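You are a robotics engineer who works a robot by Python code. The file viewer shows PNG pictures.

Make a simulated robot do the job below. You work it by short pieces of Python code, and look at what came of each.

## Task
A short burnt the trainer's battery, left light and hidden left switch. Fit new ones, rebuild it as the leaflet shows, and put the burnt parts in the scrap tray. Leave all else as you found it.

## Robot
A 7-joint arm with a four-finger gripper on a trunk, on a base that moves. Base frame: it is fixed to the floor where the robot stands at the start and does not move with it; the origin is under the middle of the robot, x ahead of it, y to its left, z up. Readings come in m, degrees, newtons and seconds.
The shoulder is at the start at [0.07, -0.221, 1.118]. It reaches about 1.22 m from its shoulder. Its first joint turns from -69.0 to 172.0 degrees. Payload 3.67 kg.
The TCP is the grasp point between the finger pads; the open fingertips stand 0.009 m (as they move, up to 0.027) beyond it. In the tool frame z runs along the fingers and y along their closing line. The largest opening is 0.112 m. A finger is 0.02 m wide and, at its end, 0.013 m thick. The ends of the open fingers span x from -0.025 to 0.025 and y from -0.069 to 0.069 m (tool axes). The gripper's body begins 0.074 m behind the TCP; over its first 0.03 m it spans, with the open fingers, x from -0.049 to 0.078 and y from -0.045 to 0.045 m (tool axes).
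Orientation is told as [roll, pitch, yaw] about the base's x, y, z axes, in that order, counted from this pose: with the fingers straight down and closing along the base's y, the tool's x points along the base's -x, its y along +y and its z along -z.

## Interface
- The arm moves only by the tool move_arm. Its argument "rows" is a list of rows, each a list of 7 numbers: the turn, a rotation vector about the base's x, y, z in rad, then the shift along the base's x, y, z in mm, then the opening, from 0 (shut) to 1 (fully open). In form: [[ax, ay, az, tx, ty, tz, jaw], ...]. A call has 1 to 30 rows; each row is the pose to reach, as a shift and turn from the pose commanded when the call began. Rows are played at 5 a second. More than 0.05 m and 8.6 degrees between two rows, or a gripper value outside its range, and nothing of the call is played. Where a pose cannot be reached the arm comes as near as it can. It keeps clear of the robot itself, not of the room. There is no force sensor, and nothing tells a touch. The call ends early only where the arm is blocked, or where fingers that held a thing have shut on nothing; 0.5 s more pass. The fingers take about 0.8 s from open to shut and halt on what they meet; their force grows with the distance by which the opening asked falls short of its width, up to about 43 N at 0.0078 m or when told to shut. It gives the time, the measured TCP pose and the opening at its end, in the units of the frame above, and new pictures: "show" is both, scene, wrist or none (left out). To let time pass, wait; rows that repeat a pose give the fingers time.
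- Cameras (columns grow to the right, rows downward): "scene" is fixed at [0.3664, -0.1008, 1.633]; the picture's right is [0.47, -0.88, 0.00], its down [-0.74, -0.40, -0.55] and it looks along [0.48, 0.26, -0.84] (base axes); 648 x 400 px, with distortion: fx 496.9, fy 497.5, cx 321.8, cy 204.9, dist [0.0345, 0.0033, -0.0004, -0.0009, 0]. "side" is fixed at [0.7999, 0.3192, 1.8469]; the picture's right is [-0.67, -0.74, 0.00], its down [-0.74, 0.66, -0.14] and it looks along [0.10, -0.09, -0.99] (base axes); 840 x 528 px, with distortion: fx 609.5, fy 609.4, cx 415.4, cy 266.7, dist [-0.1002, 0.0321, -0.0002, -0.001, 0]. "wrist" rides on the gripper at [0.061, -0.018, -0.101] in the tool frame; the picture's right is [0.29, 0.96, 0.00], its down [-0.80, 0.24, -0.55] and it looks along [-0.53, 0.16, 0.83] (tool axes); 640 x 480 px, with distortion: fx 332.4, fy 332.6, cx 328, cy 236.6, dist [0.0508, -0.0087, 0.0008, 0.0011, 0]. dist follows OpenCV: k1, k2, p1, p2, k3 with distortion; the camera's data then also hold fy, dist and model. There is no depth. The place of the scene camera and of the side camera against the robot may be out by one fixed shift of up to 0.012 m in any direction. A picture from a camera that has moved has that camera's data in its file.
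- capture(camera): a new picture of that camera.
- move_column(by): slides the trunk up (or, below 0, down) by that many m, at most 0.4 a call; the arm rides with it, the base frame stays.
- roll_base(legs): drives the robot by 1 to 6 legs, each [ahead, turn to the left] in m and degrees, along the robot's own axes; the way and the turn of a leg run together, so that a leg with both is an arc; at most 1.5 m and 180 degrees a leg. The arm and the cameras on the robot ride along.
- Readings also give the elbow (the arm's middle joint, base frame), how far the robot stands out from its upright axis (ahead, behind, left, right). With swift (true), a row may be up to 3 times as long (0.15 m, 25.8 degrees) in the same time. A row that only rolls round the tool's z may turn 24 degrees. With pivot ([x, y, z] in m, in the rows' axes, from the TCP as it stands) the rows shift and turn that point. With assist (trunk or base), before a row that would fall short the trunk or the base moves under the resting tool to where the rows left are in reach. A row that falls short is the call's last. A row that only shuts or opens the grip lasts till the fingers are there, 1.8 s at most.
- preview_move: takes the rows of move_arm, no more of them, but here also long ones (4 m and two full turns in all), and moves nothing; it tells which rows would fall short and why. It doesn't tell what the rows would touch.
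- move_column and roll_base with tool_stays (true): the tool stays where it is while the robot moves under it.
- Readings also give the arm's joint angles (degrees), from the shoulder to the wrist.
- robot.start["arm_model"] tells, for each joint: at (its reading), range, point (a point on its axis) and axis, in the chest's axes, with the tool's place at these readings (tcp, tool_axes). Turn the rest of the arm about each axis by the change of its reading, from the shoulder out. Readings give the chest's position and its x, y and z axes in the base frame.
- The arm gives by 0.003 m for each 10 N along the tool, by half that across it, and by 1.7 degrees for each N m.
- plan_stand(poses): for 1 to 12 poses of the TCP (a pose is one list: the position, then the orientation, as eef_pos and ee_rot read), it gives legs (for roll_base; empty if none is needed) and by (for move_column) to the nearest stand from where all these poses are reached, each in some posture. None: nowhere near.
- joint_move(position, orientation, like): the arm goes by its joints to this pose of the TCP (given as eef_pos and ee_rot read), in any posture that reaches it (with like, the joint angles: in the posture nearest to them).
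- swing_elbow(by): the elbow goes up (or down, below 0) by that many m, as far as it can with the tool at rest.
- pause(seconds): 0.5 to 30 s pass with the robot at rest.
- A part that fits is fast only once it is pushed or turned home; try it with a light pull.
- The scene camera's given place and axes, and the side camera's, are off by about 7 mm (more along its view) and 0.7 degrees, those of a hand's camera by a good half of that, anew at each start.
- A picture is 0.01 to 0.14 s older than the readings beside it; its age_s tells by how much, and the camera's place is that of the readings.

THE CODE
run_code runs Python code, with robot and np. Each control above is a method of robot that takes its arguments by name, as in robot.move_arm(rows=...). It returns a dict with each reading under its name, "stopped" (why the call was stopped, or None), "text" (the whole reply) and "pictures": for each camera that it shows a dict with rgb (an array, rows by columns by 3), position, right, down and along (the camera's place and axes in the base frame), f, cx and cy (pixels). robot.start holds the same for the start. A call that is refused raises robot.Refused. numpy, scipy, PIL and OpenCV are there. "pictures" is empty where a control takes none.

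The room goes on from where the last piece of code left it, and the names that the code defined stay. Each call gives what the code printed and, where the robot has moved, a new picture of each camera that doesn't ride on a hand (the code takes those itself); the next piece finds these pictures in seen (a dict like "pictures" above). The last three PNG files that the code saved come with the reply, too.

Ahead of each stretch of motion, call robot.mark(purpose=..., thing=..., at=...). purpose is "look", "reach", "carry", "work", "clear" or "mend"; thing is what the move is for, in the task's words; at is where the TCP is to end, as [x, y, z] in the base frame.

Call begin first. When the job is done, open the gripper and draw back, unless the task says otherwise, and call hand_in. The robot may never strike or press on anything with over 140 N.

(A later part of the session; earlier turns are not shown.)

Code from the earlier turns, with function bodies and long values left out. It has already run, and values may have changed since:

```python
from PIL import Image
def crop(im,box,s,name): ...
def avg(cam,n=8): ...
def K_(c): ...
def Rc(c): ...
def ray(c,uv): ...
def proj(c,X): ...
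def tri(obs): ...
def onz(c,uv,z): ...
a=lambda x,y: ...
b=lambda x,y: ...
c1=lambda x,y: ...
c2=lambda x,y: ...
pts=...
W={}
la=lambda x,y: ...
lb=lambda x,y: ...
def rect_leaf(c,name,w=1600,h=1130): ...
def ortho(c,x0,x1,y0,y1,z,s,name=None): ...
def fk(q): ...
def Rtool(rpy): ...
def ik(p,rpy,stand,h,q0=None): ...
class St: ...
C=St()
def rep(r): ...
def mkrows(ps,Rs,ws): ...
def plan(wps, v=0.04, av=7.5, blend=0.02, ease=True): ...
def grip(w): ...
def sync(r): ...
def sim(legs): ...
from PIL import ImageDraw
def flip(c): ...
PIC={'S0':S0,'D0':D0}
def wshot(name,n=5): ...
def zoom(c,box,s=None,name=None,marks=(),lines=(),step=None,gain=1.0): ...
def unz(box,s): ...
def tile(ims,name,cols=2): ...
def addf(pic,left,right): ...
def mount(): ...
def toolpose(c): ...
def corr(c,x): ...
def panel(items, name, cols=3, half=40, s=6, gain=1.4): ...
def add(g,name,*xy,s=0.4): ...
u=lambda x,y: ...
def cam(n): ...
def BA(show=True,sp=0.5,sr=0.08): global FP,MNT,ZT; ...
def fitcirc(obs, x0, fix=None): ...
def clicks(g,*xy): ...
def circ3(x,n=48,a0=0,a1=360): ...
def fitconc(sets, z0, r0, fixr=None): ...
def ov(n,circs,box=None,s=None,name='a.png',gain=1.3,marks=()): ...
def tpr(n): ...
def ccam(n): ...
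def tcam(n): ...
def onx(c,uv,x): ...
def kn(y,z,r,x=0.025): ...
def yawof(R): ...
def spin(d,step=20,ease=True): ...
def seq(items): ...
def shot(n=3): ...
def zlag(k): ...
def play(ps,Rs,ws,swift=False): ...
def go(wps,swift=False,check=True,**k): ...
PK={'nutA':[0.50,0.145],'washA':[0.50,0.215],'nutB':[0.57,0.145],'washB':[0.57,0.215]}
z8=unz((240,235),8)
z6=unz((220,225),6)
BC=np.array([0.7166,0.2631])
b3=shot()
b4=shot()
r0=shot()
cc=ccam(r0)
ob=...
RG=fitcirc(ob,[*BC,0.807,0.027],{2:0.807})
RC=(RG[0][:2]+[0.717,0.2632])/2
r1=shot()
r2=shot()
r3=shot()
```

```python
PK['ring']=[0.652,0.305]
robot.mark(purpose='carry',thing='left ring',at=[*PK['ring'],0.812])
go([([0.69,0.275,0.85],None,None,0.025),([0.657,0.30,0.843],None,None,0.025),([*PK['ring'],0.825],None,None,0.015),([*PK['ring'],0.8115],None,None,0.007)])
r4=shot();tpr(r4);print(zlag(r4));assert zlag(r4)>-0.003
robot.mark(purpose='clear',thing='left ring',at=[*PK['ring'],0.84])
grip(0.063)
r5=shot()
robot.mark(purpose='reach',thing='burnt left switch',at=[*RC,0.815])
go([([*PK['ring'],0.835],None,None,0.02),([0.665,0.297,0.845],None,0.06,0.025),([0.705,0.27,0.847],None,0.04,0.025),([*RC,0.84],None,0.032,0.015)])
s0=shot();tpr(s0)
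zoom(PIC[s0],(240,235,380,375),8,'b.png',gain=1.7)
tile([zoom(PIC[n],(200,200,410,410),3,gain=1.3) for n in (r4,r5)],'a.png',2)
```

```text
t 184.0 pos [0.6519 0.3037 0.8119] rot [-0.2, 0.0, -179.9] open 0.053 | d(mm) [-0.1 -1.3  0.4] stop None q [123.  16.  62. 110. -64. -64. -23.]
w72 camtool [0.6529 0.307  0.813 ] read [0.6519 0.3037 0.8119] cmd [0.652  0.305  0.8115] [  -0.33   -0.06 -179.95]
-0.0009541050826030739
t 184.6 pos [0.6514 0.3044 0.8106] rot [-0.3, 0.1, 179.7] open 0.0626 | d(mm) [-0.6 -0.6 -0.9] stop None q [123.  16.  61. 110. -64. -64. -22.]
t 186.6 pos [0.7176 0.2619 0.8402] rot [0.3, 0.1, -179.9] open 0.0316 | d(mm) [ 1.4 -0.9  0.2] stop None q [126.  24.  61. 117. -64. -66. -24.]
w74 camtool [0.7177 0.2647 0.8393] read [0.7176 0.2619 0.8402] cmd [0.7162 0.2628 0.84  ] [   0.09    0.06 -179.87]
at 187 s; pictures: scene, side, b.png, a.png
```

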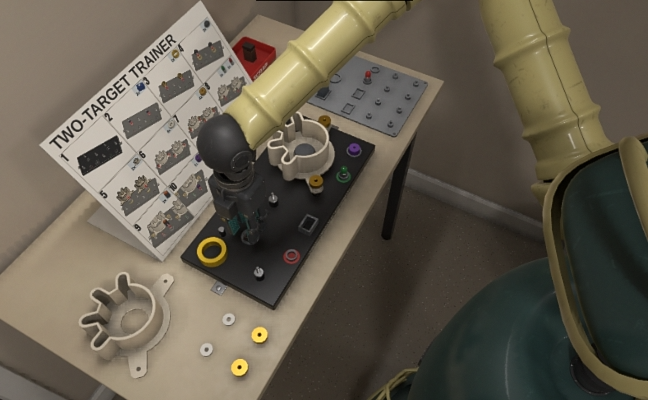

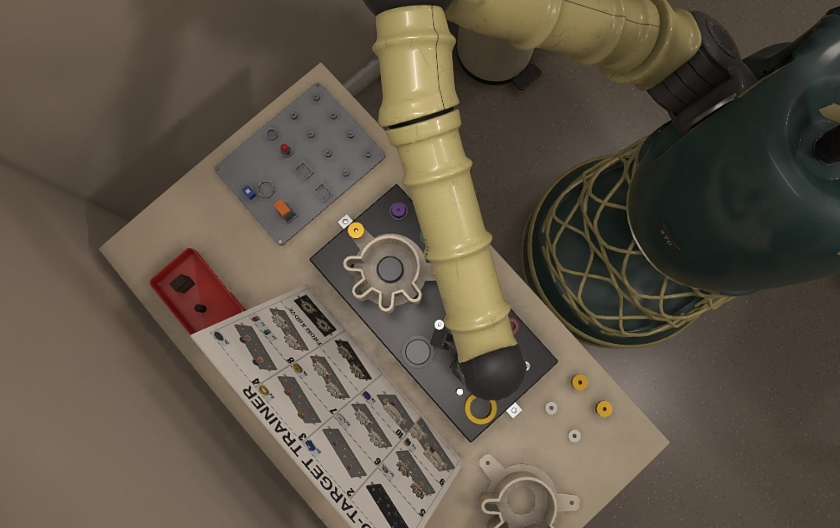

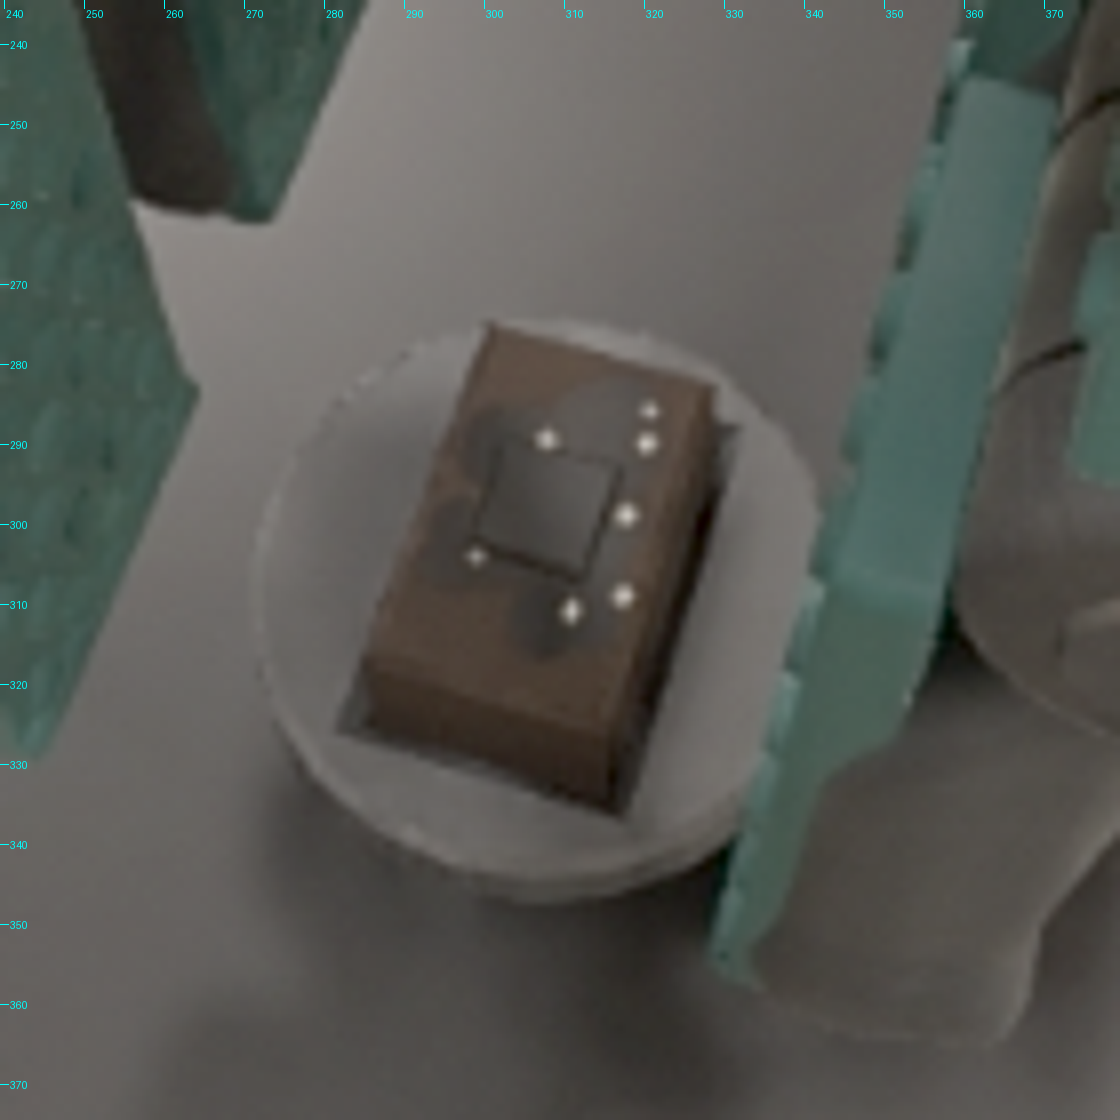

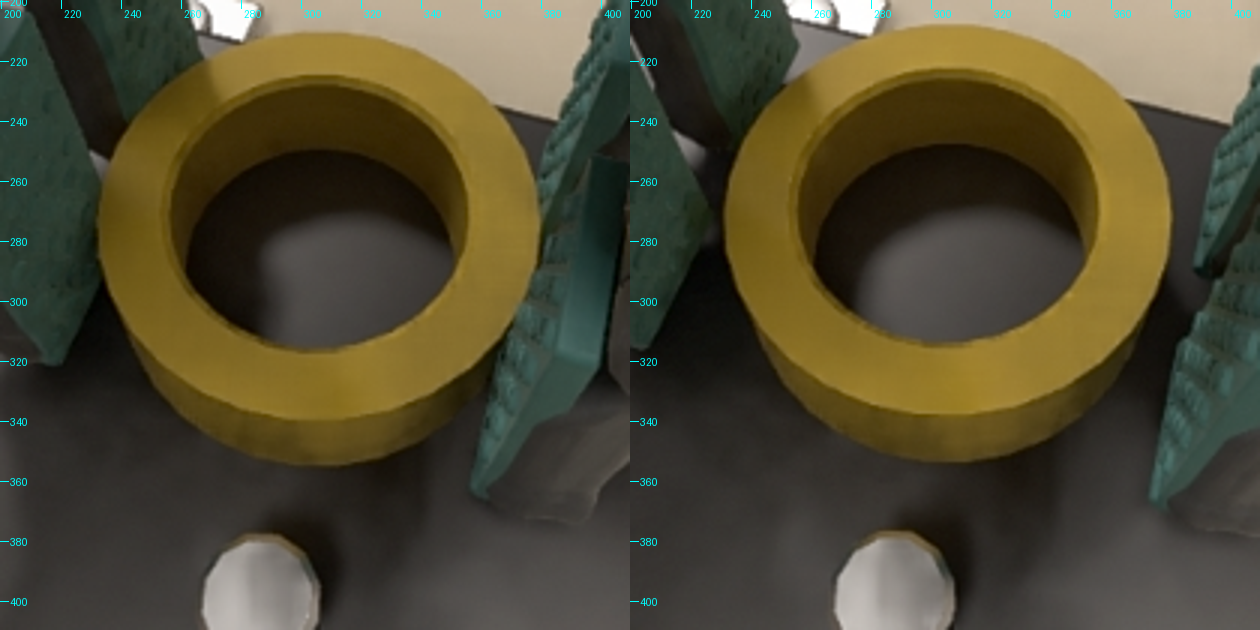

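```python
cc=ccam(s0)
T_=np.array([onz(cc,z8(*p),0.803) for p in [(486,320),(720,387),(612,725),(363,655)]]);print('top',T_,T_.mean(0))
Nb=np.array([onz(cc,z8(*p),0.8045) for p in [(510,435),(622,465),(585,575),(473,542)]]);print('nub',Nb.mean(0))
ob=[(cc,z8(*p)) for p in [(252,590),(280,470),(350,395),(555,317),(660,337),(765,415),(815,510),(680,835),(545,874),(420,850),(320,770),(270,680)]]
for z in (0.791,0.793): print(z,fitcirc(ob,[*RC,z,0.017],{2:z}),[onz(cc,z8(*p),z) for p in [(740,423),(626,820),(333,735)]])
SW=(T_.mean(0)[:2]+RC)/2;print(SW)
go([([*SW,0.8145],None,0.028,0.012)])
s1=shot();tpr(s1);print(zlag(s1))
grip(0)
s2=shot();tpr(s2)
robot.mark(purpose='work',thing='burnt left switch',at=[*SW,0.85])
go([([*SW,0.8205],None,None,0.003)])
s3=shot();tpr(s3);print(zlag(s3))
go([([*SW,0.828],None,None,0.005),([*SW,0.85],None,None,0.015)])
s4=shot();tpr(s4);print(zlag(s4))
tile([zoom(PIC[n],(240,215,380,365),4,gain=1.8) for n in (s1,s2,s3,s4)],'a.png',2)
```

```text
top [[0.7041 0.2557 0.803 ]
 [0.7043 0.27   0.803 ]
 [0.7254 0.2697 0.803 ]
 [0.7256 0.2557 0.803 ]] [0.7149 0.2628 0.803 ]
nub [0.7148 0.2628 0.8045]
0.791 (array([0.7137, 0.2621, 0.791 , 0.0175]), 0.22) [array([0.7004, 0.2707, 0.791 ]), array([0.7263, 0.271 , 0.791 ]), array([0.7265, 0.2533, 0.791 ])]
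0.793 (array([0.7145, 0.2623, 0.793 , 0.0173]), 0.22) [array([0.7014, 0.2709, 0.793 ]), array([0.7269, 0.2711, 0.793 ]), array([0.7272, 0.2537, 0.793 ])]
[0.7156 0.2628]
t 187.7 pos [0.7147 0.2632 0.8143] rot [0.2, 0.1, -179.9] open 0.0282 | d(mm) [-0.9  0.4 -0.2] stop None q [125.  24.  60. 118. -66. -64. -23.]
w75 camtool [0.7161 0.2654 0.8161] read [0.7147 0.2632 0.8143] cmd [0.7156 0.2628 0.8145] [   0.2     0.09 -179.83]
-0.0007035995422519647
t 188.7 pos [0.7149 0.2629 0.8139] rot [0.1, 0.0, 179.9] open 0.014 | d(mm) [-0.7  0.1 -0.6] stop None q [125.  24.  60. 118. -66. -64. -23.]
w76 camtool [0.716  0.2658 0.8154] read [0.7149 0.2629 0.8139] cmd [0.7156 0.2628 0.8145] [ -0.05  -0.   179.91]
t 189.8 pos [0.7139 0.2629 0.8199] rot [0.1, 0.0, 180.0] open 0.014 | d(mm) [-1.7  0.1 -0.6] stop None q [125.  24.  60. 118. -66. -65. -23.]
w77 camtool [0.7167 0.264  0.82  ] read [0.7139 0.2629 0.8199] cmd [0.7156 0.2628 0.8205] [ -0.02   0.01 179.96]
0.0005338648392948508
t 191.1 pos [0.7161 0.2619 0.8492] rot [0.1, 0.0, 180.0] open 0.014 | d(mm) [ 0.5 -0.9 -0.8] stop None q [127.  24.  62. 117. -63. -67. -24.]
w78 camtool [0.7163 0.2636 0.8492] read [0.7161 0.2619 0.8492] cmd [0.7156 0.2628 0.85  ] [  -0.01   -0.   -179.93]
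0.0007786085784792229
at 191 s; pictures: scene, side, a.png
```

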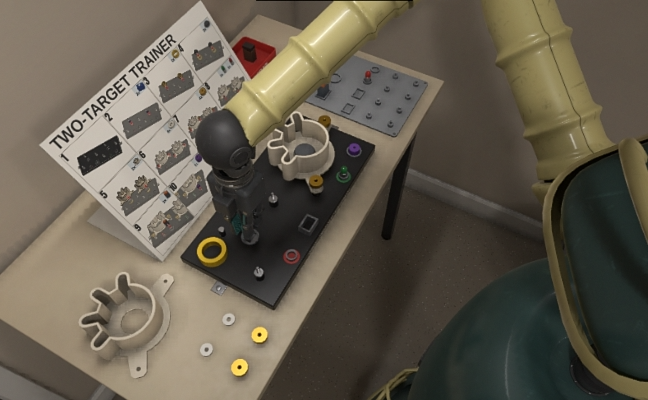

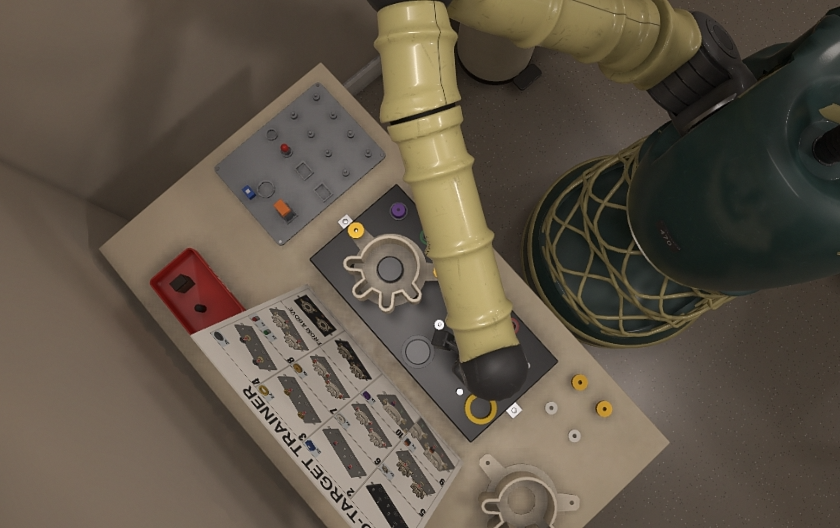

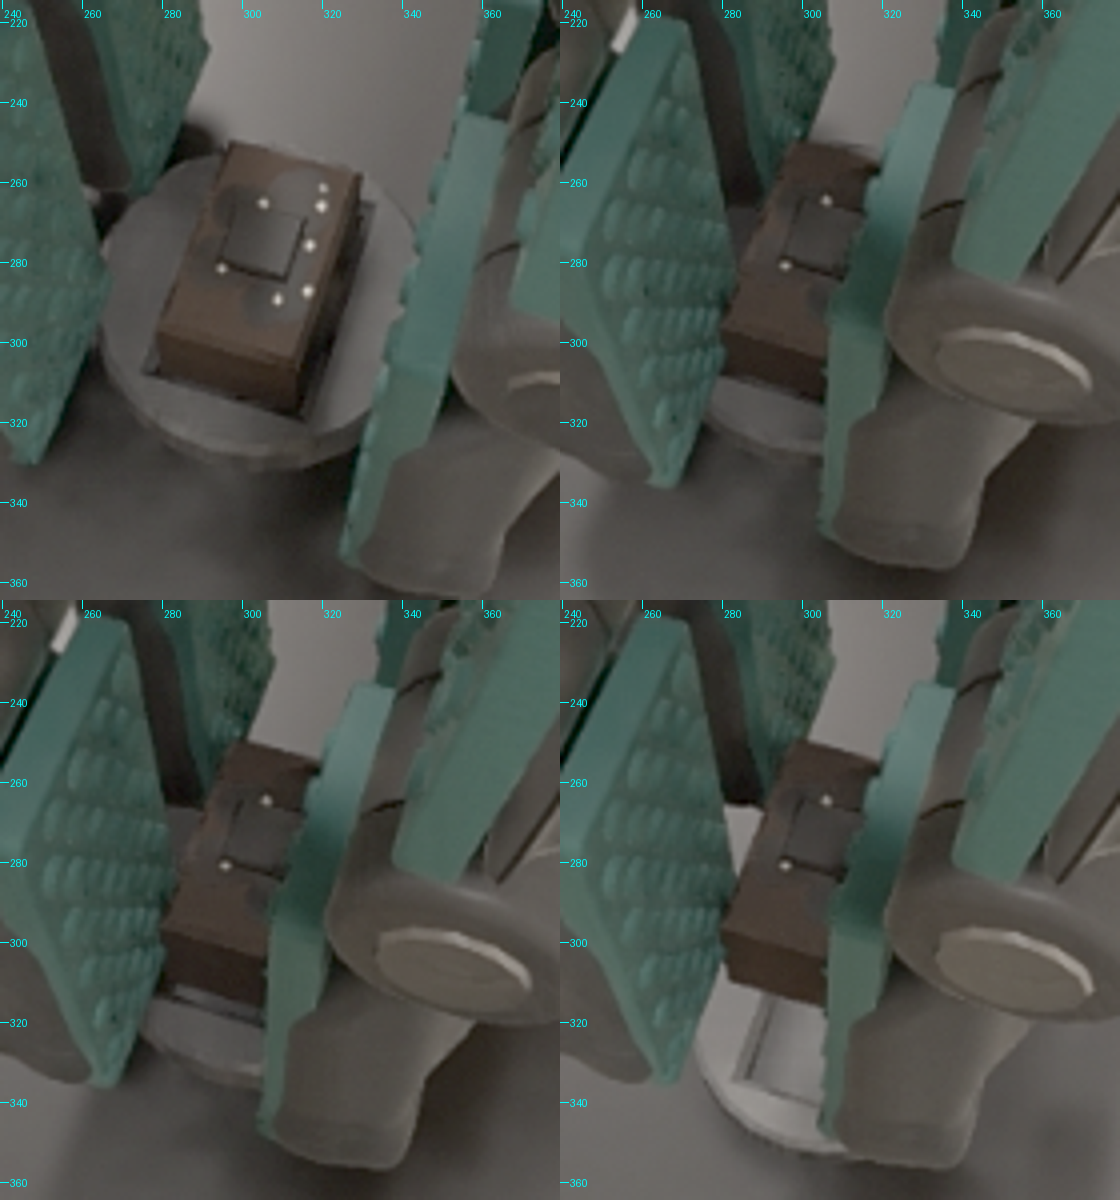

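```python
ims=[]
for n,z in [('w7',0.797),('w14',0.797),('w7',0.770),('D2',0.797)]:
    c=ccam(n) if n[0]=='w' else cam(n)
    I=Image.fromarray((255*(ortho(c,1.04,1.22,0.48,0.61,z,4000)/255.)**0.7).astype(np.uint8));d=ImageDraw.Draw(I)
    for y in np.arange(0.49,0.61,0.01): d.line([0,(0.61-y)*4000,20,(0.61-y)*4000],fill='cyan');d.text((22,(0.61-y)*4000-5),'%.2f'%y,fill='cyan')
    d.rectangle([(1.085-1.04)*4000,(0.61-0.552)*4000,(1.135-1.04)*4000,(0.61-0.508)*4000],outline='lime');ims.append(I)
tile(ims,'a.png',2)
```

```text
at 191 s; pictures: a.png
```

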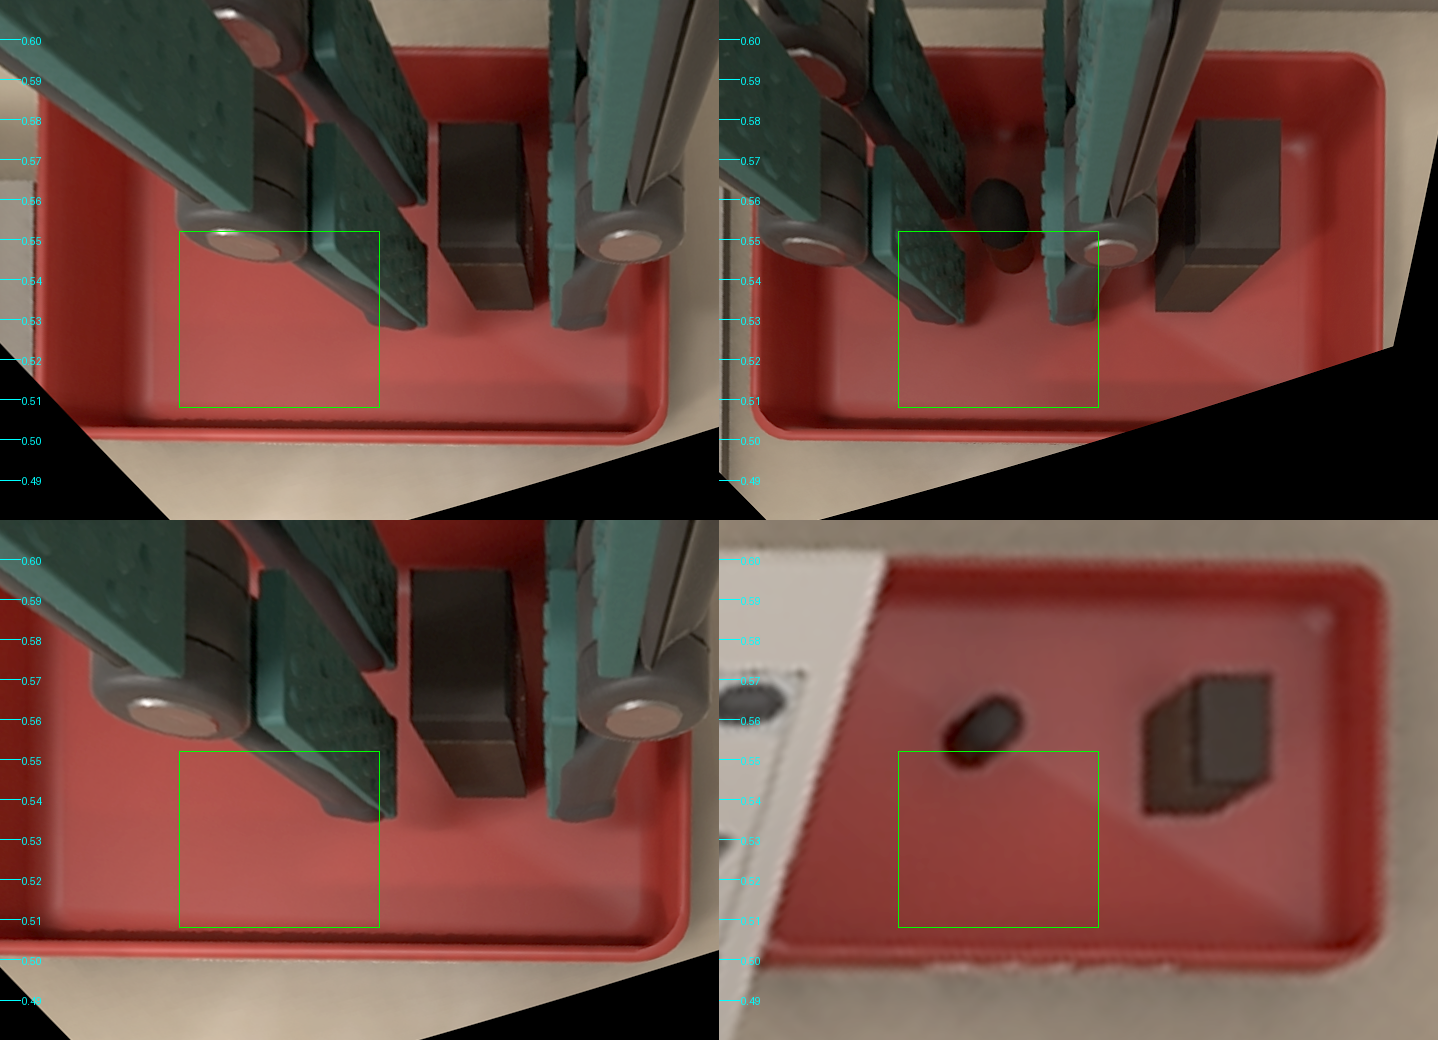

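```python
print('wall',onz(cam('D0'),(410,50),0),onz(cam('S0'),(480,218),0))
TS=[1.11,0.5285]
robot.mark(purpose='carry',thing='burnt left switch',at=[*TS,0.797])
go([([0.75,0.263,0.895],None,None),([0.81,0.265,0.915],None,None),([1.03,0.29,0.915],None,None),([1.11,0.36,0.90],None,None),([1.118,0.47,0.87],None,None),([*TS,0.835],None,None,0.03)],v=0.046)
k=shot();tpr(k);print(C.last['elbow'])
Image.fromarray((255*(ortho(ccam(k),1.04,1.22,0.48,0.61,0.797,4000)/255.)**0.7).astype(np.uint8)).save('a.png')
zoom(PIC[k],(0,0,640,480),2,'b.png',gain=1.5)
```

```text
wall [ 1.5311 -0.319   0.    ] [ 1.5355 -0.1468 -0.    ]
t 194.8 pos [1.1099 0.5281 0.8345] rot [0.2, 0.0, 180.0] open 0.014 | d(mm) [-0.1 -0.4 -0.5] stop None q [113.  33.  56.  67. -64. -80. -77.]
w79 camtool [1.1116 0.5309 0.8342] read [1.1099 0.5281 0.8345] cmd [1.11   0.5285 0.835 ] [   0.02    0.06 -179.97]
[1.1827, 0.0576, 1.125]
at 195 s; pictures: scene, side, a.png, b.png
```

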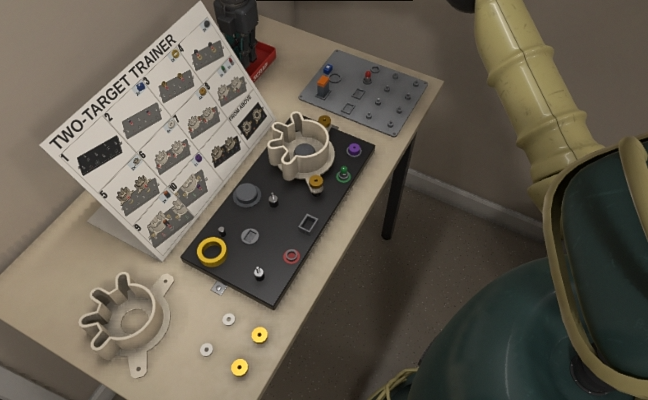

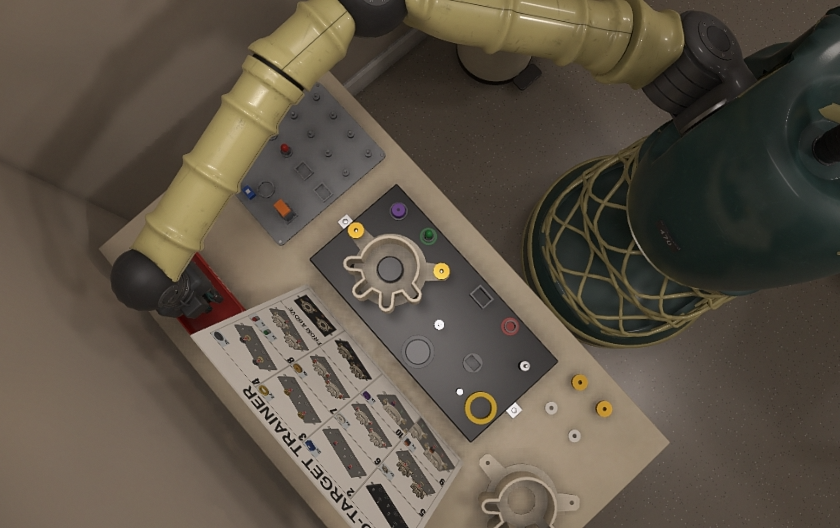

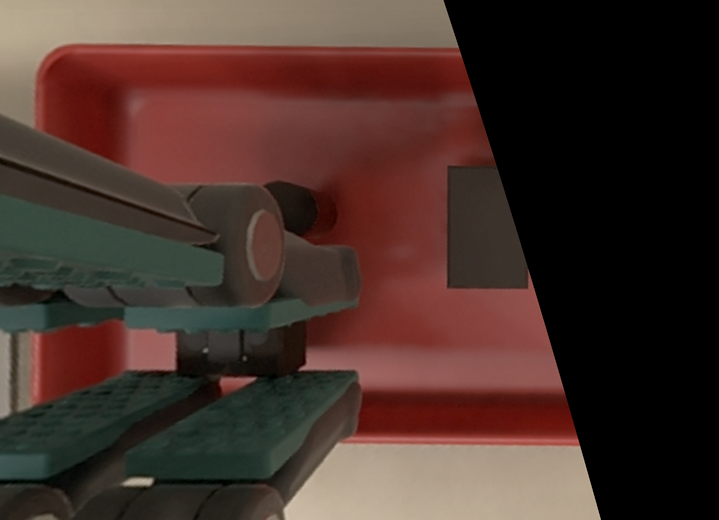

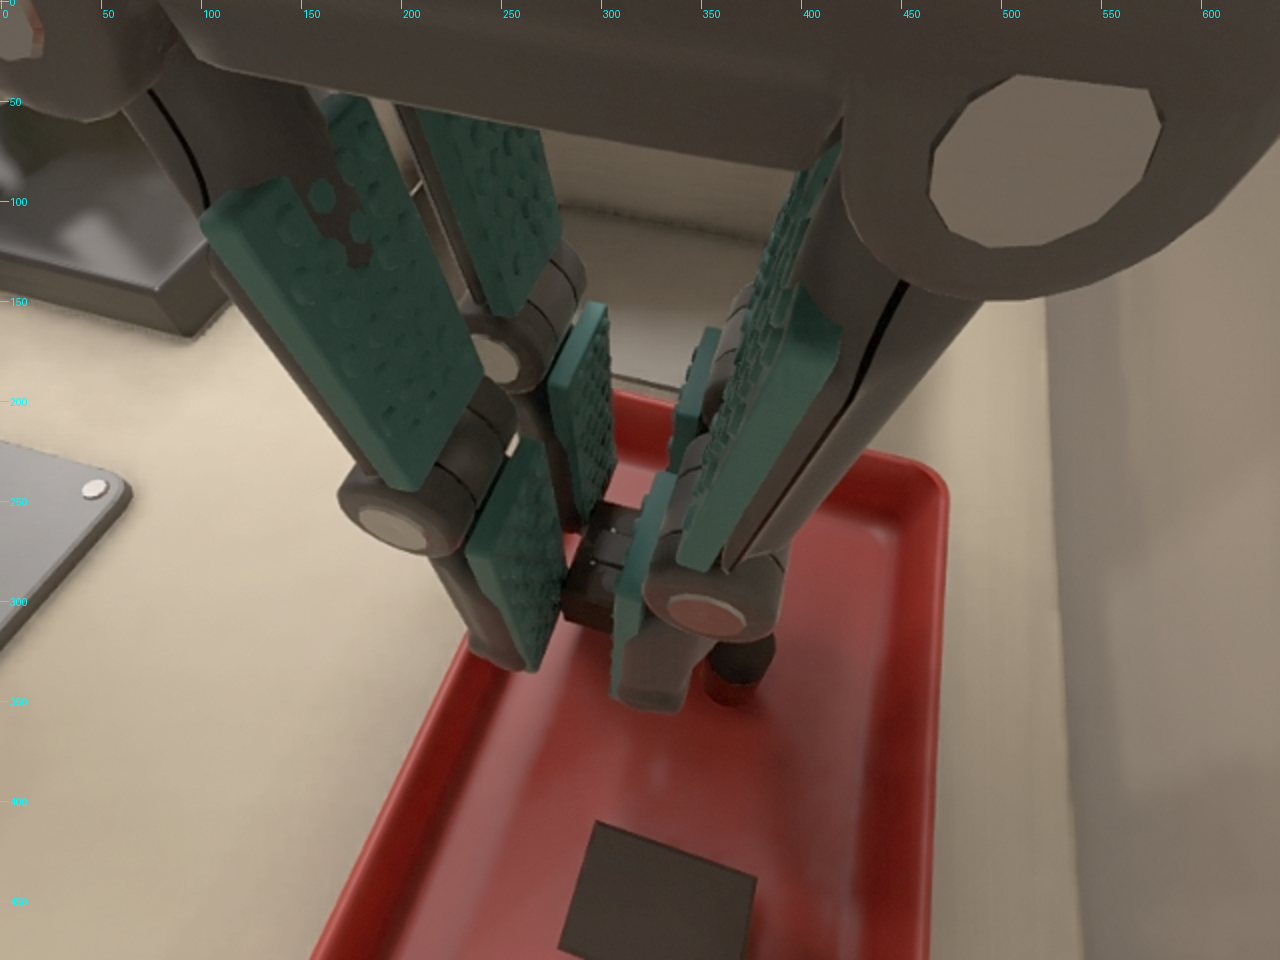

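```python
PIC['D3']=avg('side');PIC['S3']=avg('scene')
go([([*TS,0.81],None,None,0.015),([*TS,0.7965],None,None,0.007)])
k1=shot();print(zlag(k1))
robot.mark(purpose='clear',thing='burnt left switch',at=[*TS,0.84])
grip(0.0195)
k2=shot()
NS=W['newsw'][:2].copy()
robot.mark(purpose='reach',thing='new switch',at=[*NS,0.799])
go([([*TS,0.815],None,None,0.012),([*TS,0.84],None,None,0.025),([1.13,0.485,0.855],None,0.024),([1.205,0.385,0.85],None,0.032),([*NS,0.83],None,0.032,0.02)])
k3=shot();tpr(k3)
zoom(PIC[k3],(240,235,380,375),8,'b.png',gain=1.3)
tile([zoom(PIC[n],(200,200,410,410),3,gain=1.8) for n in (k1,k2)],'a.png',2)
```

```text
t 196.1 pos [1.1094 0.5282 0.7972] rot [-0.1, 0.1, -180.0] open 0.014 | d(mm) [-0.6 -0.3  0.7] stop None q [111.  33.  56.  67. -65. -78. -76.]
-0.0005278168820106455
t 196.9 pos [1.1097 0.5278 0.7958] rot [-0.1, 0.1, -180.0] open 0.0192 | d(mm) [-0.3 -0.7 -0.7] stop None q [111.  33.  56.  68. -65. -77. -76.]
t 199.3 pos [1.2172 0.3582 0.8297] rot [-0.3, -0.1, 179.9] open 0.0303 | d(mm) [ 0.8  0.3 -0.3] stop None q [123.  55.  52.  90. -71. -80. -76.]
w82 camtool [1.2184 0.3597 0.8304] read [1.2172 0.3582 0.8297] cmd [1.2164 0.3579 0.83  ] [ -0.29  -0.12 179.93]
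at 199 s; pictures: scene, side, b.png, a.png
```

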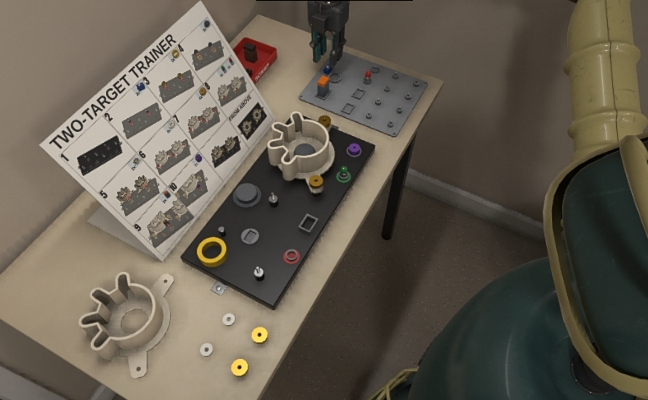

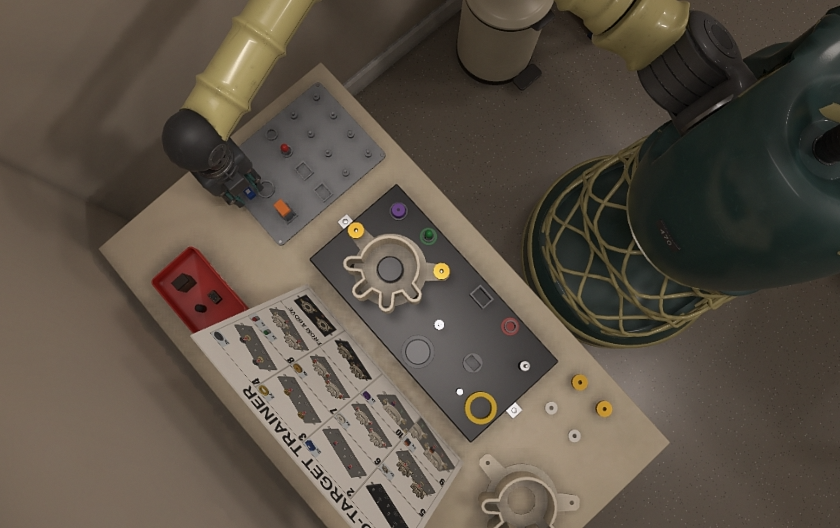

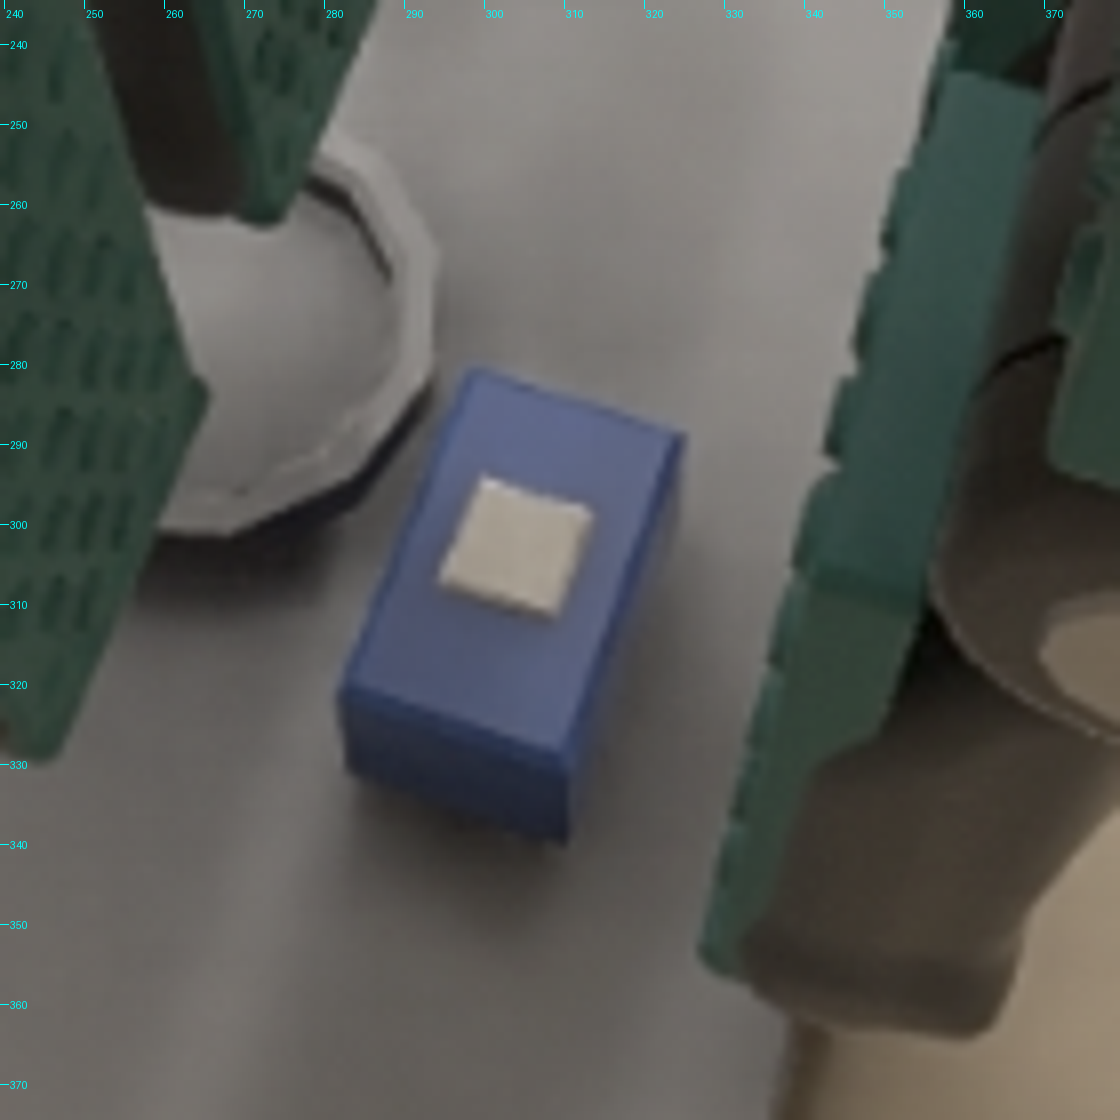

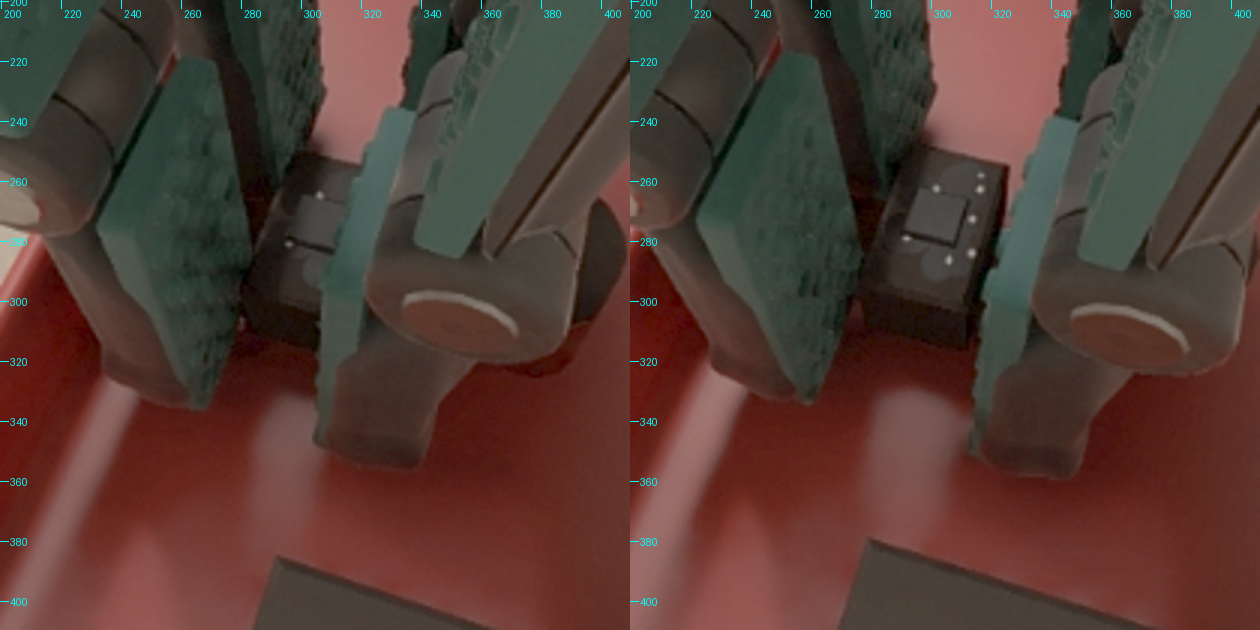

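```python
cc=ccam(k3)
for z in (0.7855,0.7865,0.7875):
    T_=np.array([onz(cc,z8(*p),z) for p in [(470,363),(688,433),(572,765),(336,690)]]);print(z,T_.mean(0),np.linalg.norm(T_-np.roll(T_,1,0),axis=1))
e=(T_[3]-T_[0]+T_[2]-T_[1]);print('yaw',np.degrees(np.arctan2(e[1],e[0])))
print(tri([(cc,z8(517,544)),(cam('D0'),pts['newsw'][1]),(cam('S0'),pts['newsw'][0])]))
NS=np.array([onz(cc,z8(*p),0.7865) for p in [(470,363),(688,433),(572,765),(336,690)]]).mean(0)[:2]
go([([*NS,0.7985],None,0.028,0.012)])
n1=shot();tpr(n1)
grip(0)
n2=shot();tpr(n2)
tile([zoom(PIC[n],(260,235,350,335),6,gain=1.8) for n in (s1,n1,s2,n2)],'a.png',2)
```

```text
0.7855 [1.2147 0.3564 0.7855] [0.022  0.0141 0.0216 0.0141]
0.7865 [1.2151 0.3566 0.7865] [0.0218 0.014  0.0214 0.014 ]
0.7875 [1.2155 0.3567 0.7875] [0.0217 0.0139 0.0213 0.0139]
yaw -2.0686763262492978
(array([1.2157, 0.3573, 0.7894]), [0.6, 0.8, 0.3])
t 200.6 pos [1.2148 0.3566 0.7981] rot [-0.2, -0.2, 179.9] open 0.0272 | d(mm) [-0.3  0.  -0.4] stop None q [121.  55.  50.  90. -72. -77. -75.]
w83 camtool [1.2158 0.3584 0.7994] read [1.2148 0.3566 0.7981] cmd [1.2151 0.3566 0.7985] [ -0.24  -0.16 179.94]
t 201.4 pos [1.2147 0.3568 0.7984] rot [-0.2, -0.2, 179.9] open 0.0144 | d(mm) [-0.4  0.2 -0.1] stop None q [121.  55.  50.  90. -72. -77. -75.]
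w84 camtool [1.2157 0.3586 0.7998] read [1.2147 0.3568 0.7984] cmd [1.2151 0.3566 0.7985] [ -0.23  -0.22 179.94]
at 201 s; pictures: scene, side, a.png
```

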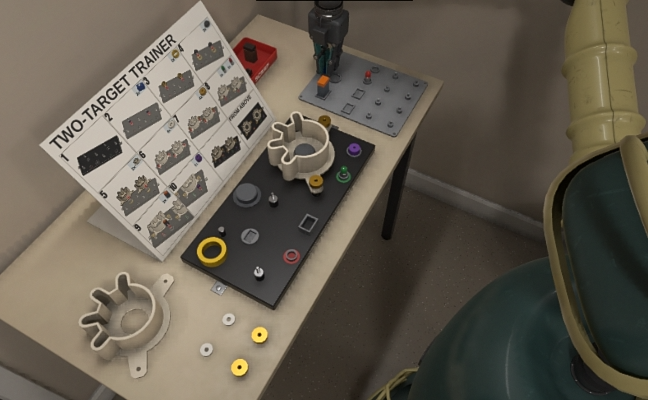

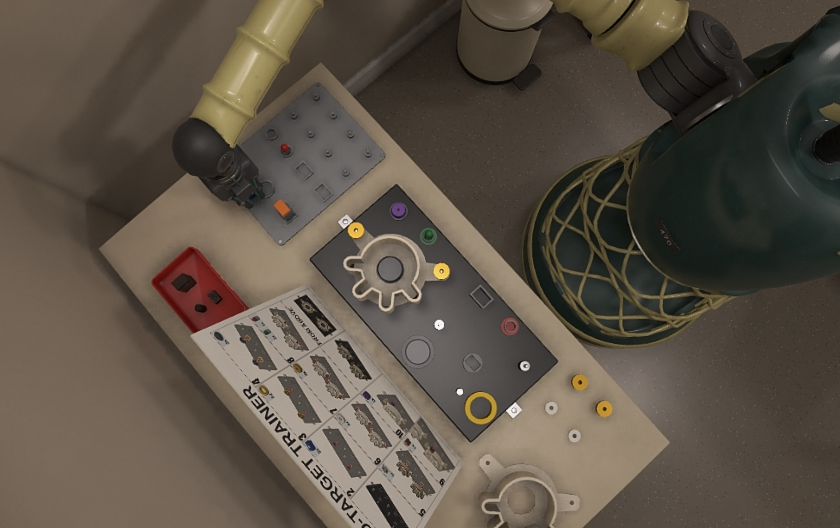

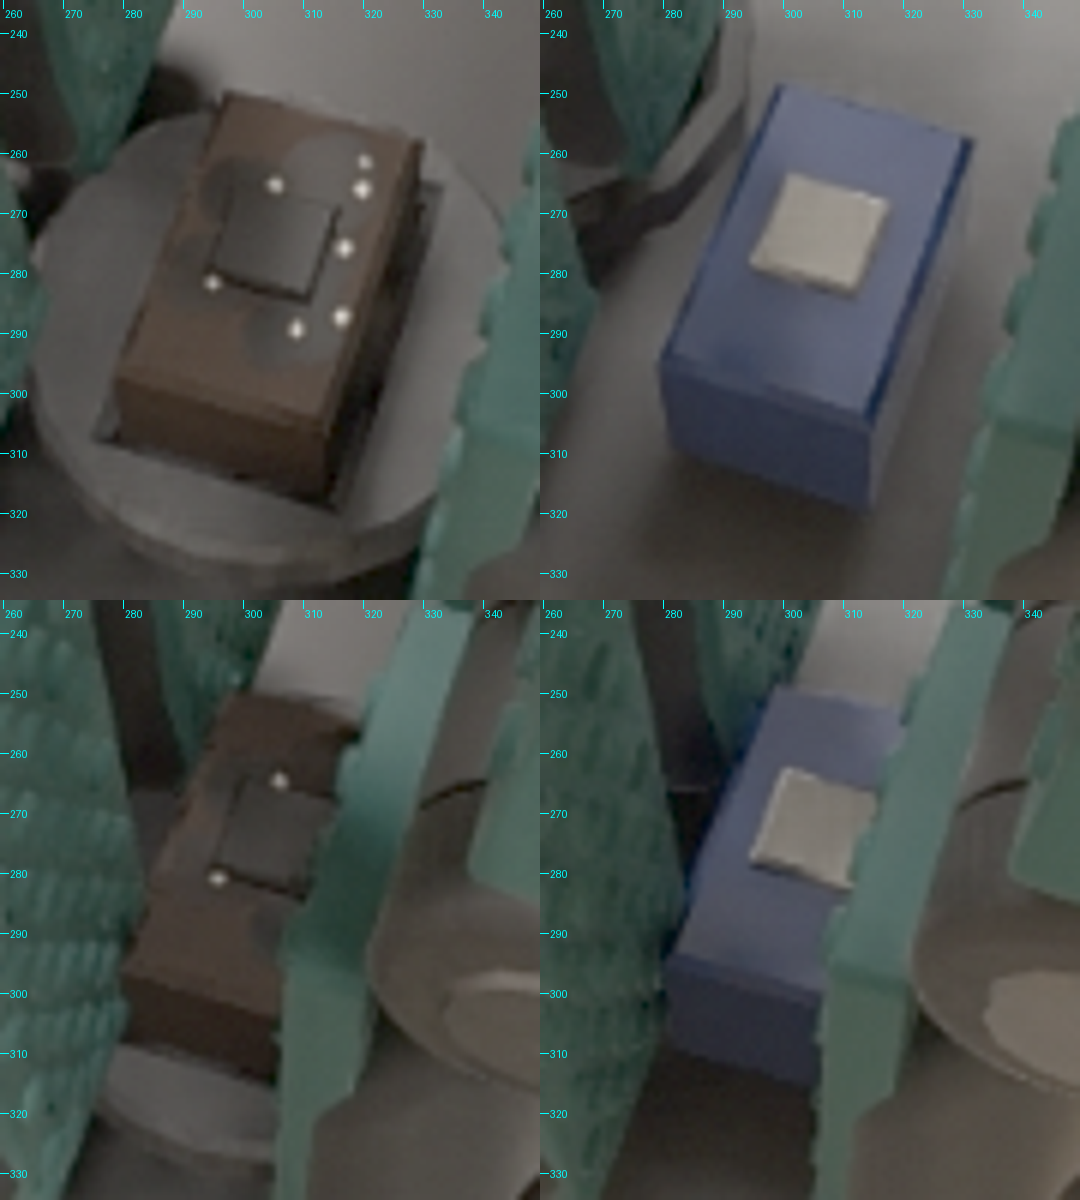

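```python
ST=SW+[0.0003,0]
robot.mark(purpose='carry',thing='new switch',at=[*ST,0.8145])
go([([*NS,0.82],None,None,0.018),([1.205,0.35,0.865],None,None),([1.12,0.31,0.908],None,None),([1.03,0.285,0.915],None,None),([0.82,0.265,0.912],None,None),([0.735,0.263,0.875],None,None),([*ST,0.845],[0,0,179.8],None,0.025),([*ST,0.824],None,None,0.012)],v=0.046)
n3=shot();tpr(n3)
def sock(n): 
    c=ccam(n);return [proj(c,circ3([0.7150,0.2626,0.793,0.0173]))]
tile([zoom(PIC[n],(260,245,350,345),6,gain=1.8,lines=sock(n)) for n in (s3,n3,s2)],'a.png',3)
```

```text
t 205.4 pos [0.715  0.2624 0.8248] rot [-0.2, -0.2, 179.9] open 0.0144 | d(mm) [-0.9 -0.4  0.8] stop None q [125.  24.  60. 118. -66. -65. -23.]
w85 camtool [0.7173 0.2639 0.8245] read [0.715  0.2624 0.8248] cmd [0.7159 0.2628 0.824 ] [ -0.07  -0.34 179.83]
at 205 s; pictures: scene, side, a.png
```

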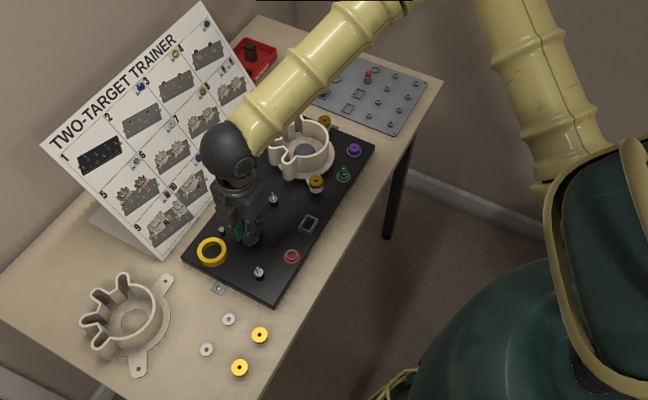

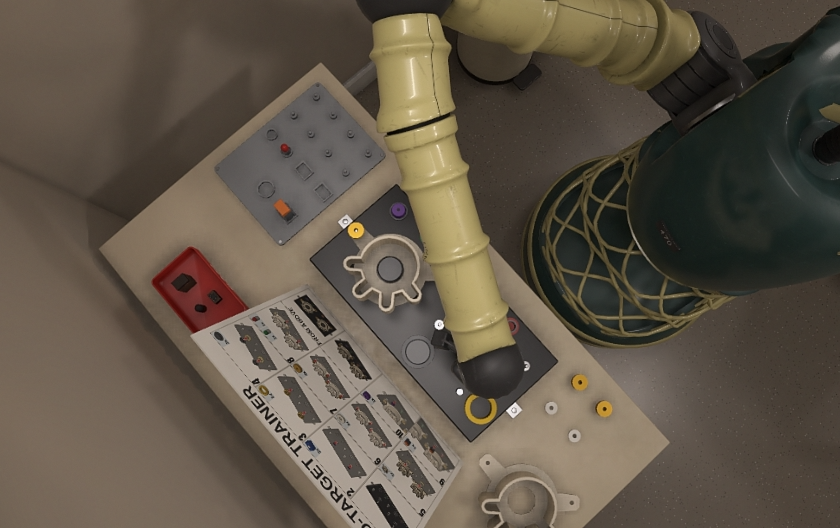

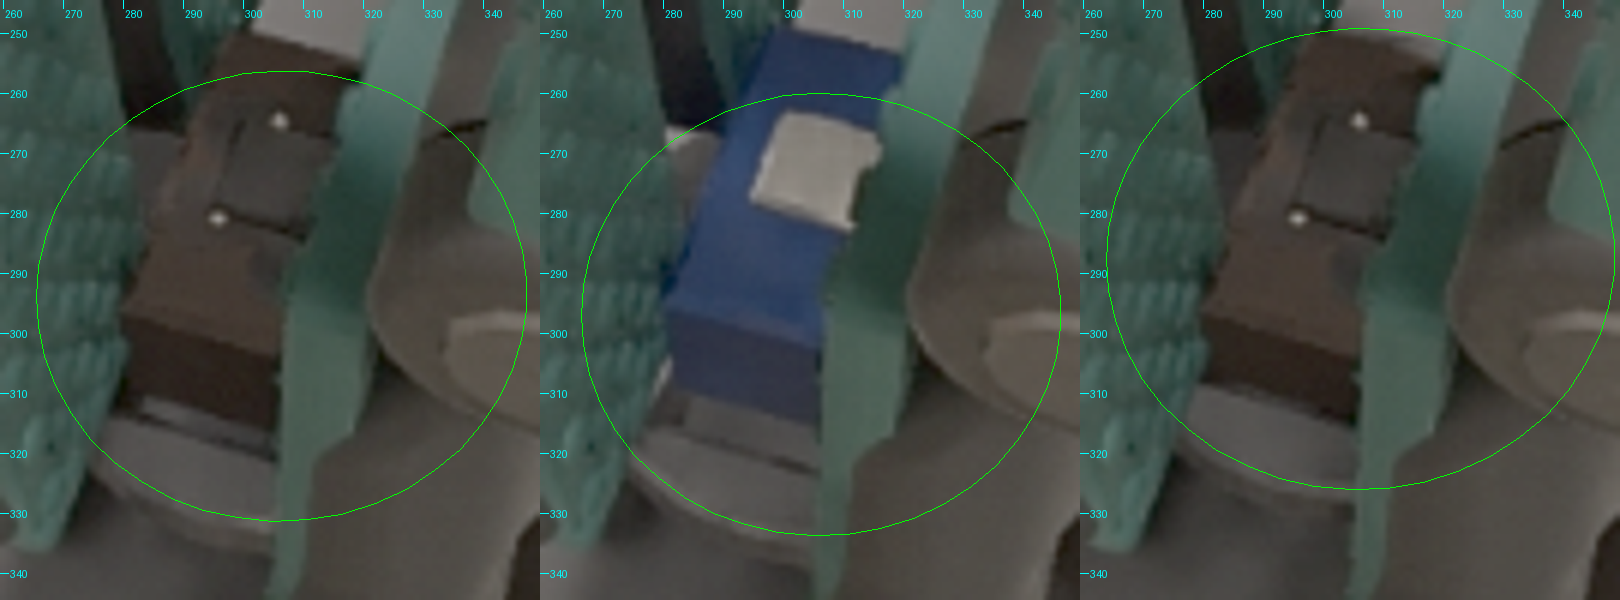

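```python
robot.mark(purpose='work',thing='new switch',at=[*ST,0.8145])
go([([*ST,0.8125],None,None,0.004)])
n4=shot();tpr(n4);print(zlag(n4))
assert zlag(n4)>-0.0045
go([([*ST,0.807],None,None,0.004)])
n5=shot();tpr(n5);print(zlag(n5))
zs=C.p[2]-zlag(n5);print('seat',zs)
go([([*ST,zs-0.001],None,None,0.005),([*ST,zs+0.0018],None,None,0.002)])
n6=shot();tpr(n6);print(zlag(n6))
tile([zoom(PIC[n],(260,245,350,345),5,gain=1.8) for n in (s2,n4,n5,n6)],'a.png',4)
```

```text
t 206.4 pos [0.7157 0.2628 0.8152] rot [-0.2, -0.2, 179.9] open 0.0144 | d(mm) [-0.2  0.   2.7] stop None q [125.  24.  60. 118. -66. -64. -23.]
w86 camtool [0.7159 0.2639 0.8144] read [0.7157 0.2628 0.8152] cmd [0.7159 0.2628 0.8125] [  0.06  -0.18 179.87]
-0.002276617438313089
t 207.1 pos [0.7157 0.2628 0.8151] rot [-0.2, -0.1, 179.9] open 0.0144 | d(mm) [-0.2  0.   8.1] stop None q [125.  24.  60. 118. -66. -64. -23.]
w87 camtool [0.7158 0.2639 0.8143] read [0.7157 0.2628 0.8151] cmd [0.7159 0.2628 0.807 ] [  0.03  -0.12 179.87]
-0.007691991056708591
seat 0.8146919910567086
t 208.2 pos [0.7151 0.2618 0.8151] rot [-0.2, -0.2, 179.9] open 0.0144 | d(mm) [-0.8 -1.  -1.4] stop None q [125.  24.  60. 118. -66. -64. -23.]
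w88 camtool [0.7165 0.2645 0.8159] read [0.7151 0.2618 0.8151] cmd [0.7159 0.2628 0.8165] [ -0.12  -0.26 179.9 ]
0.001000453130340695
at 208 s; pictures: scene, side, a.png
```

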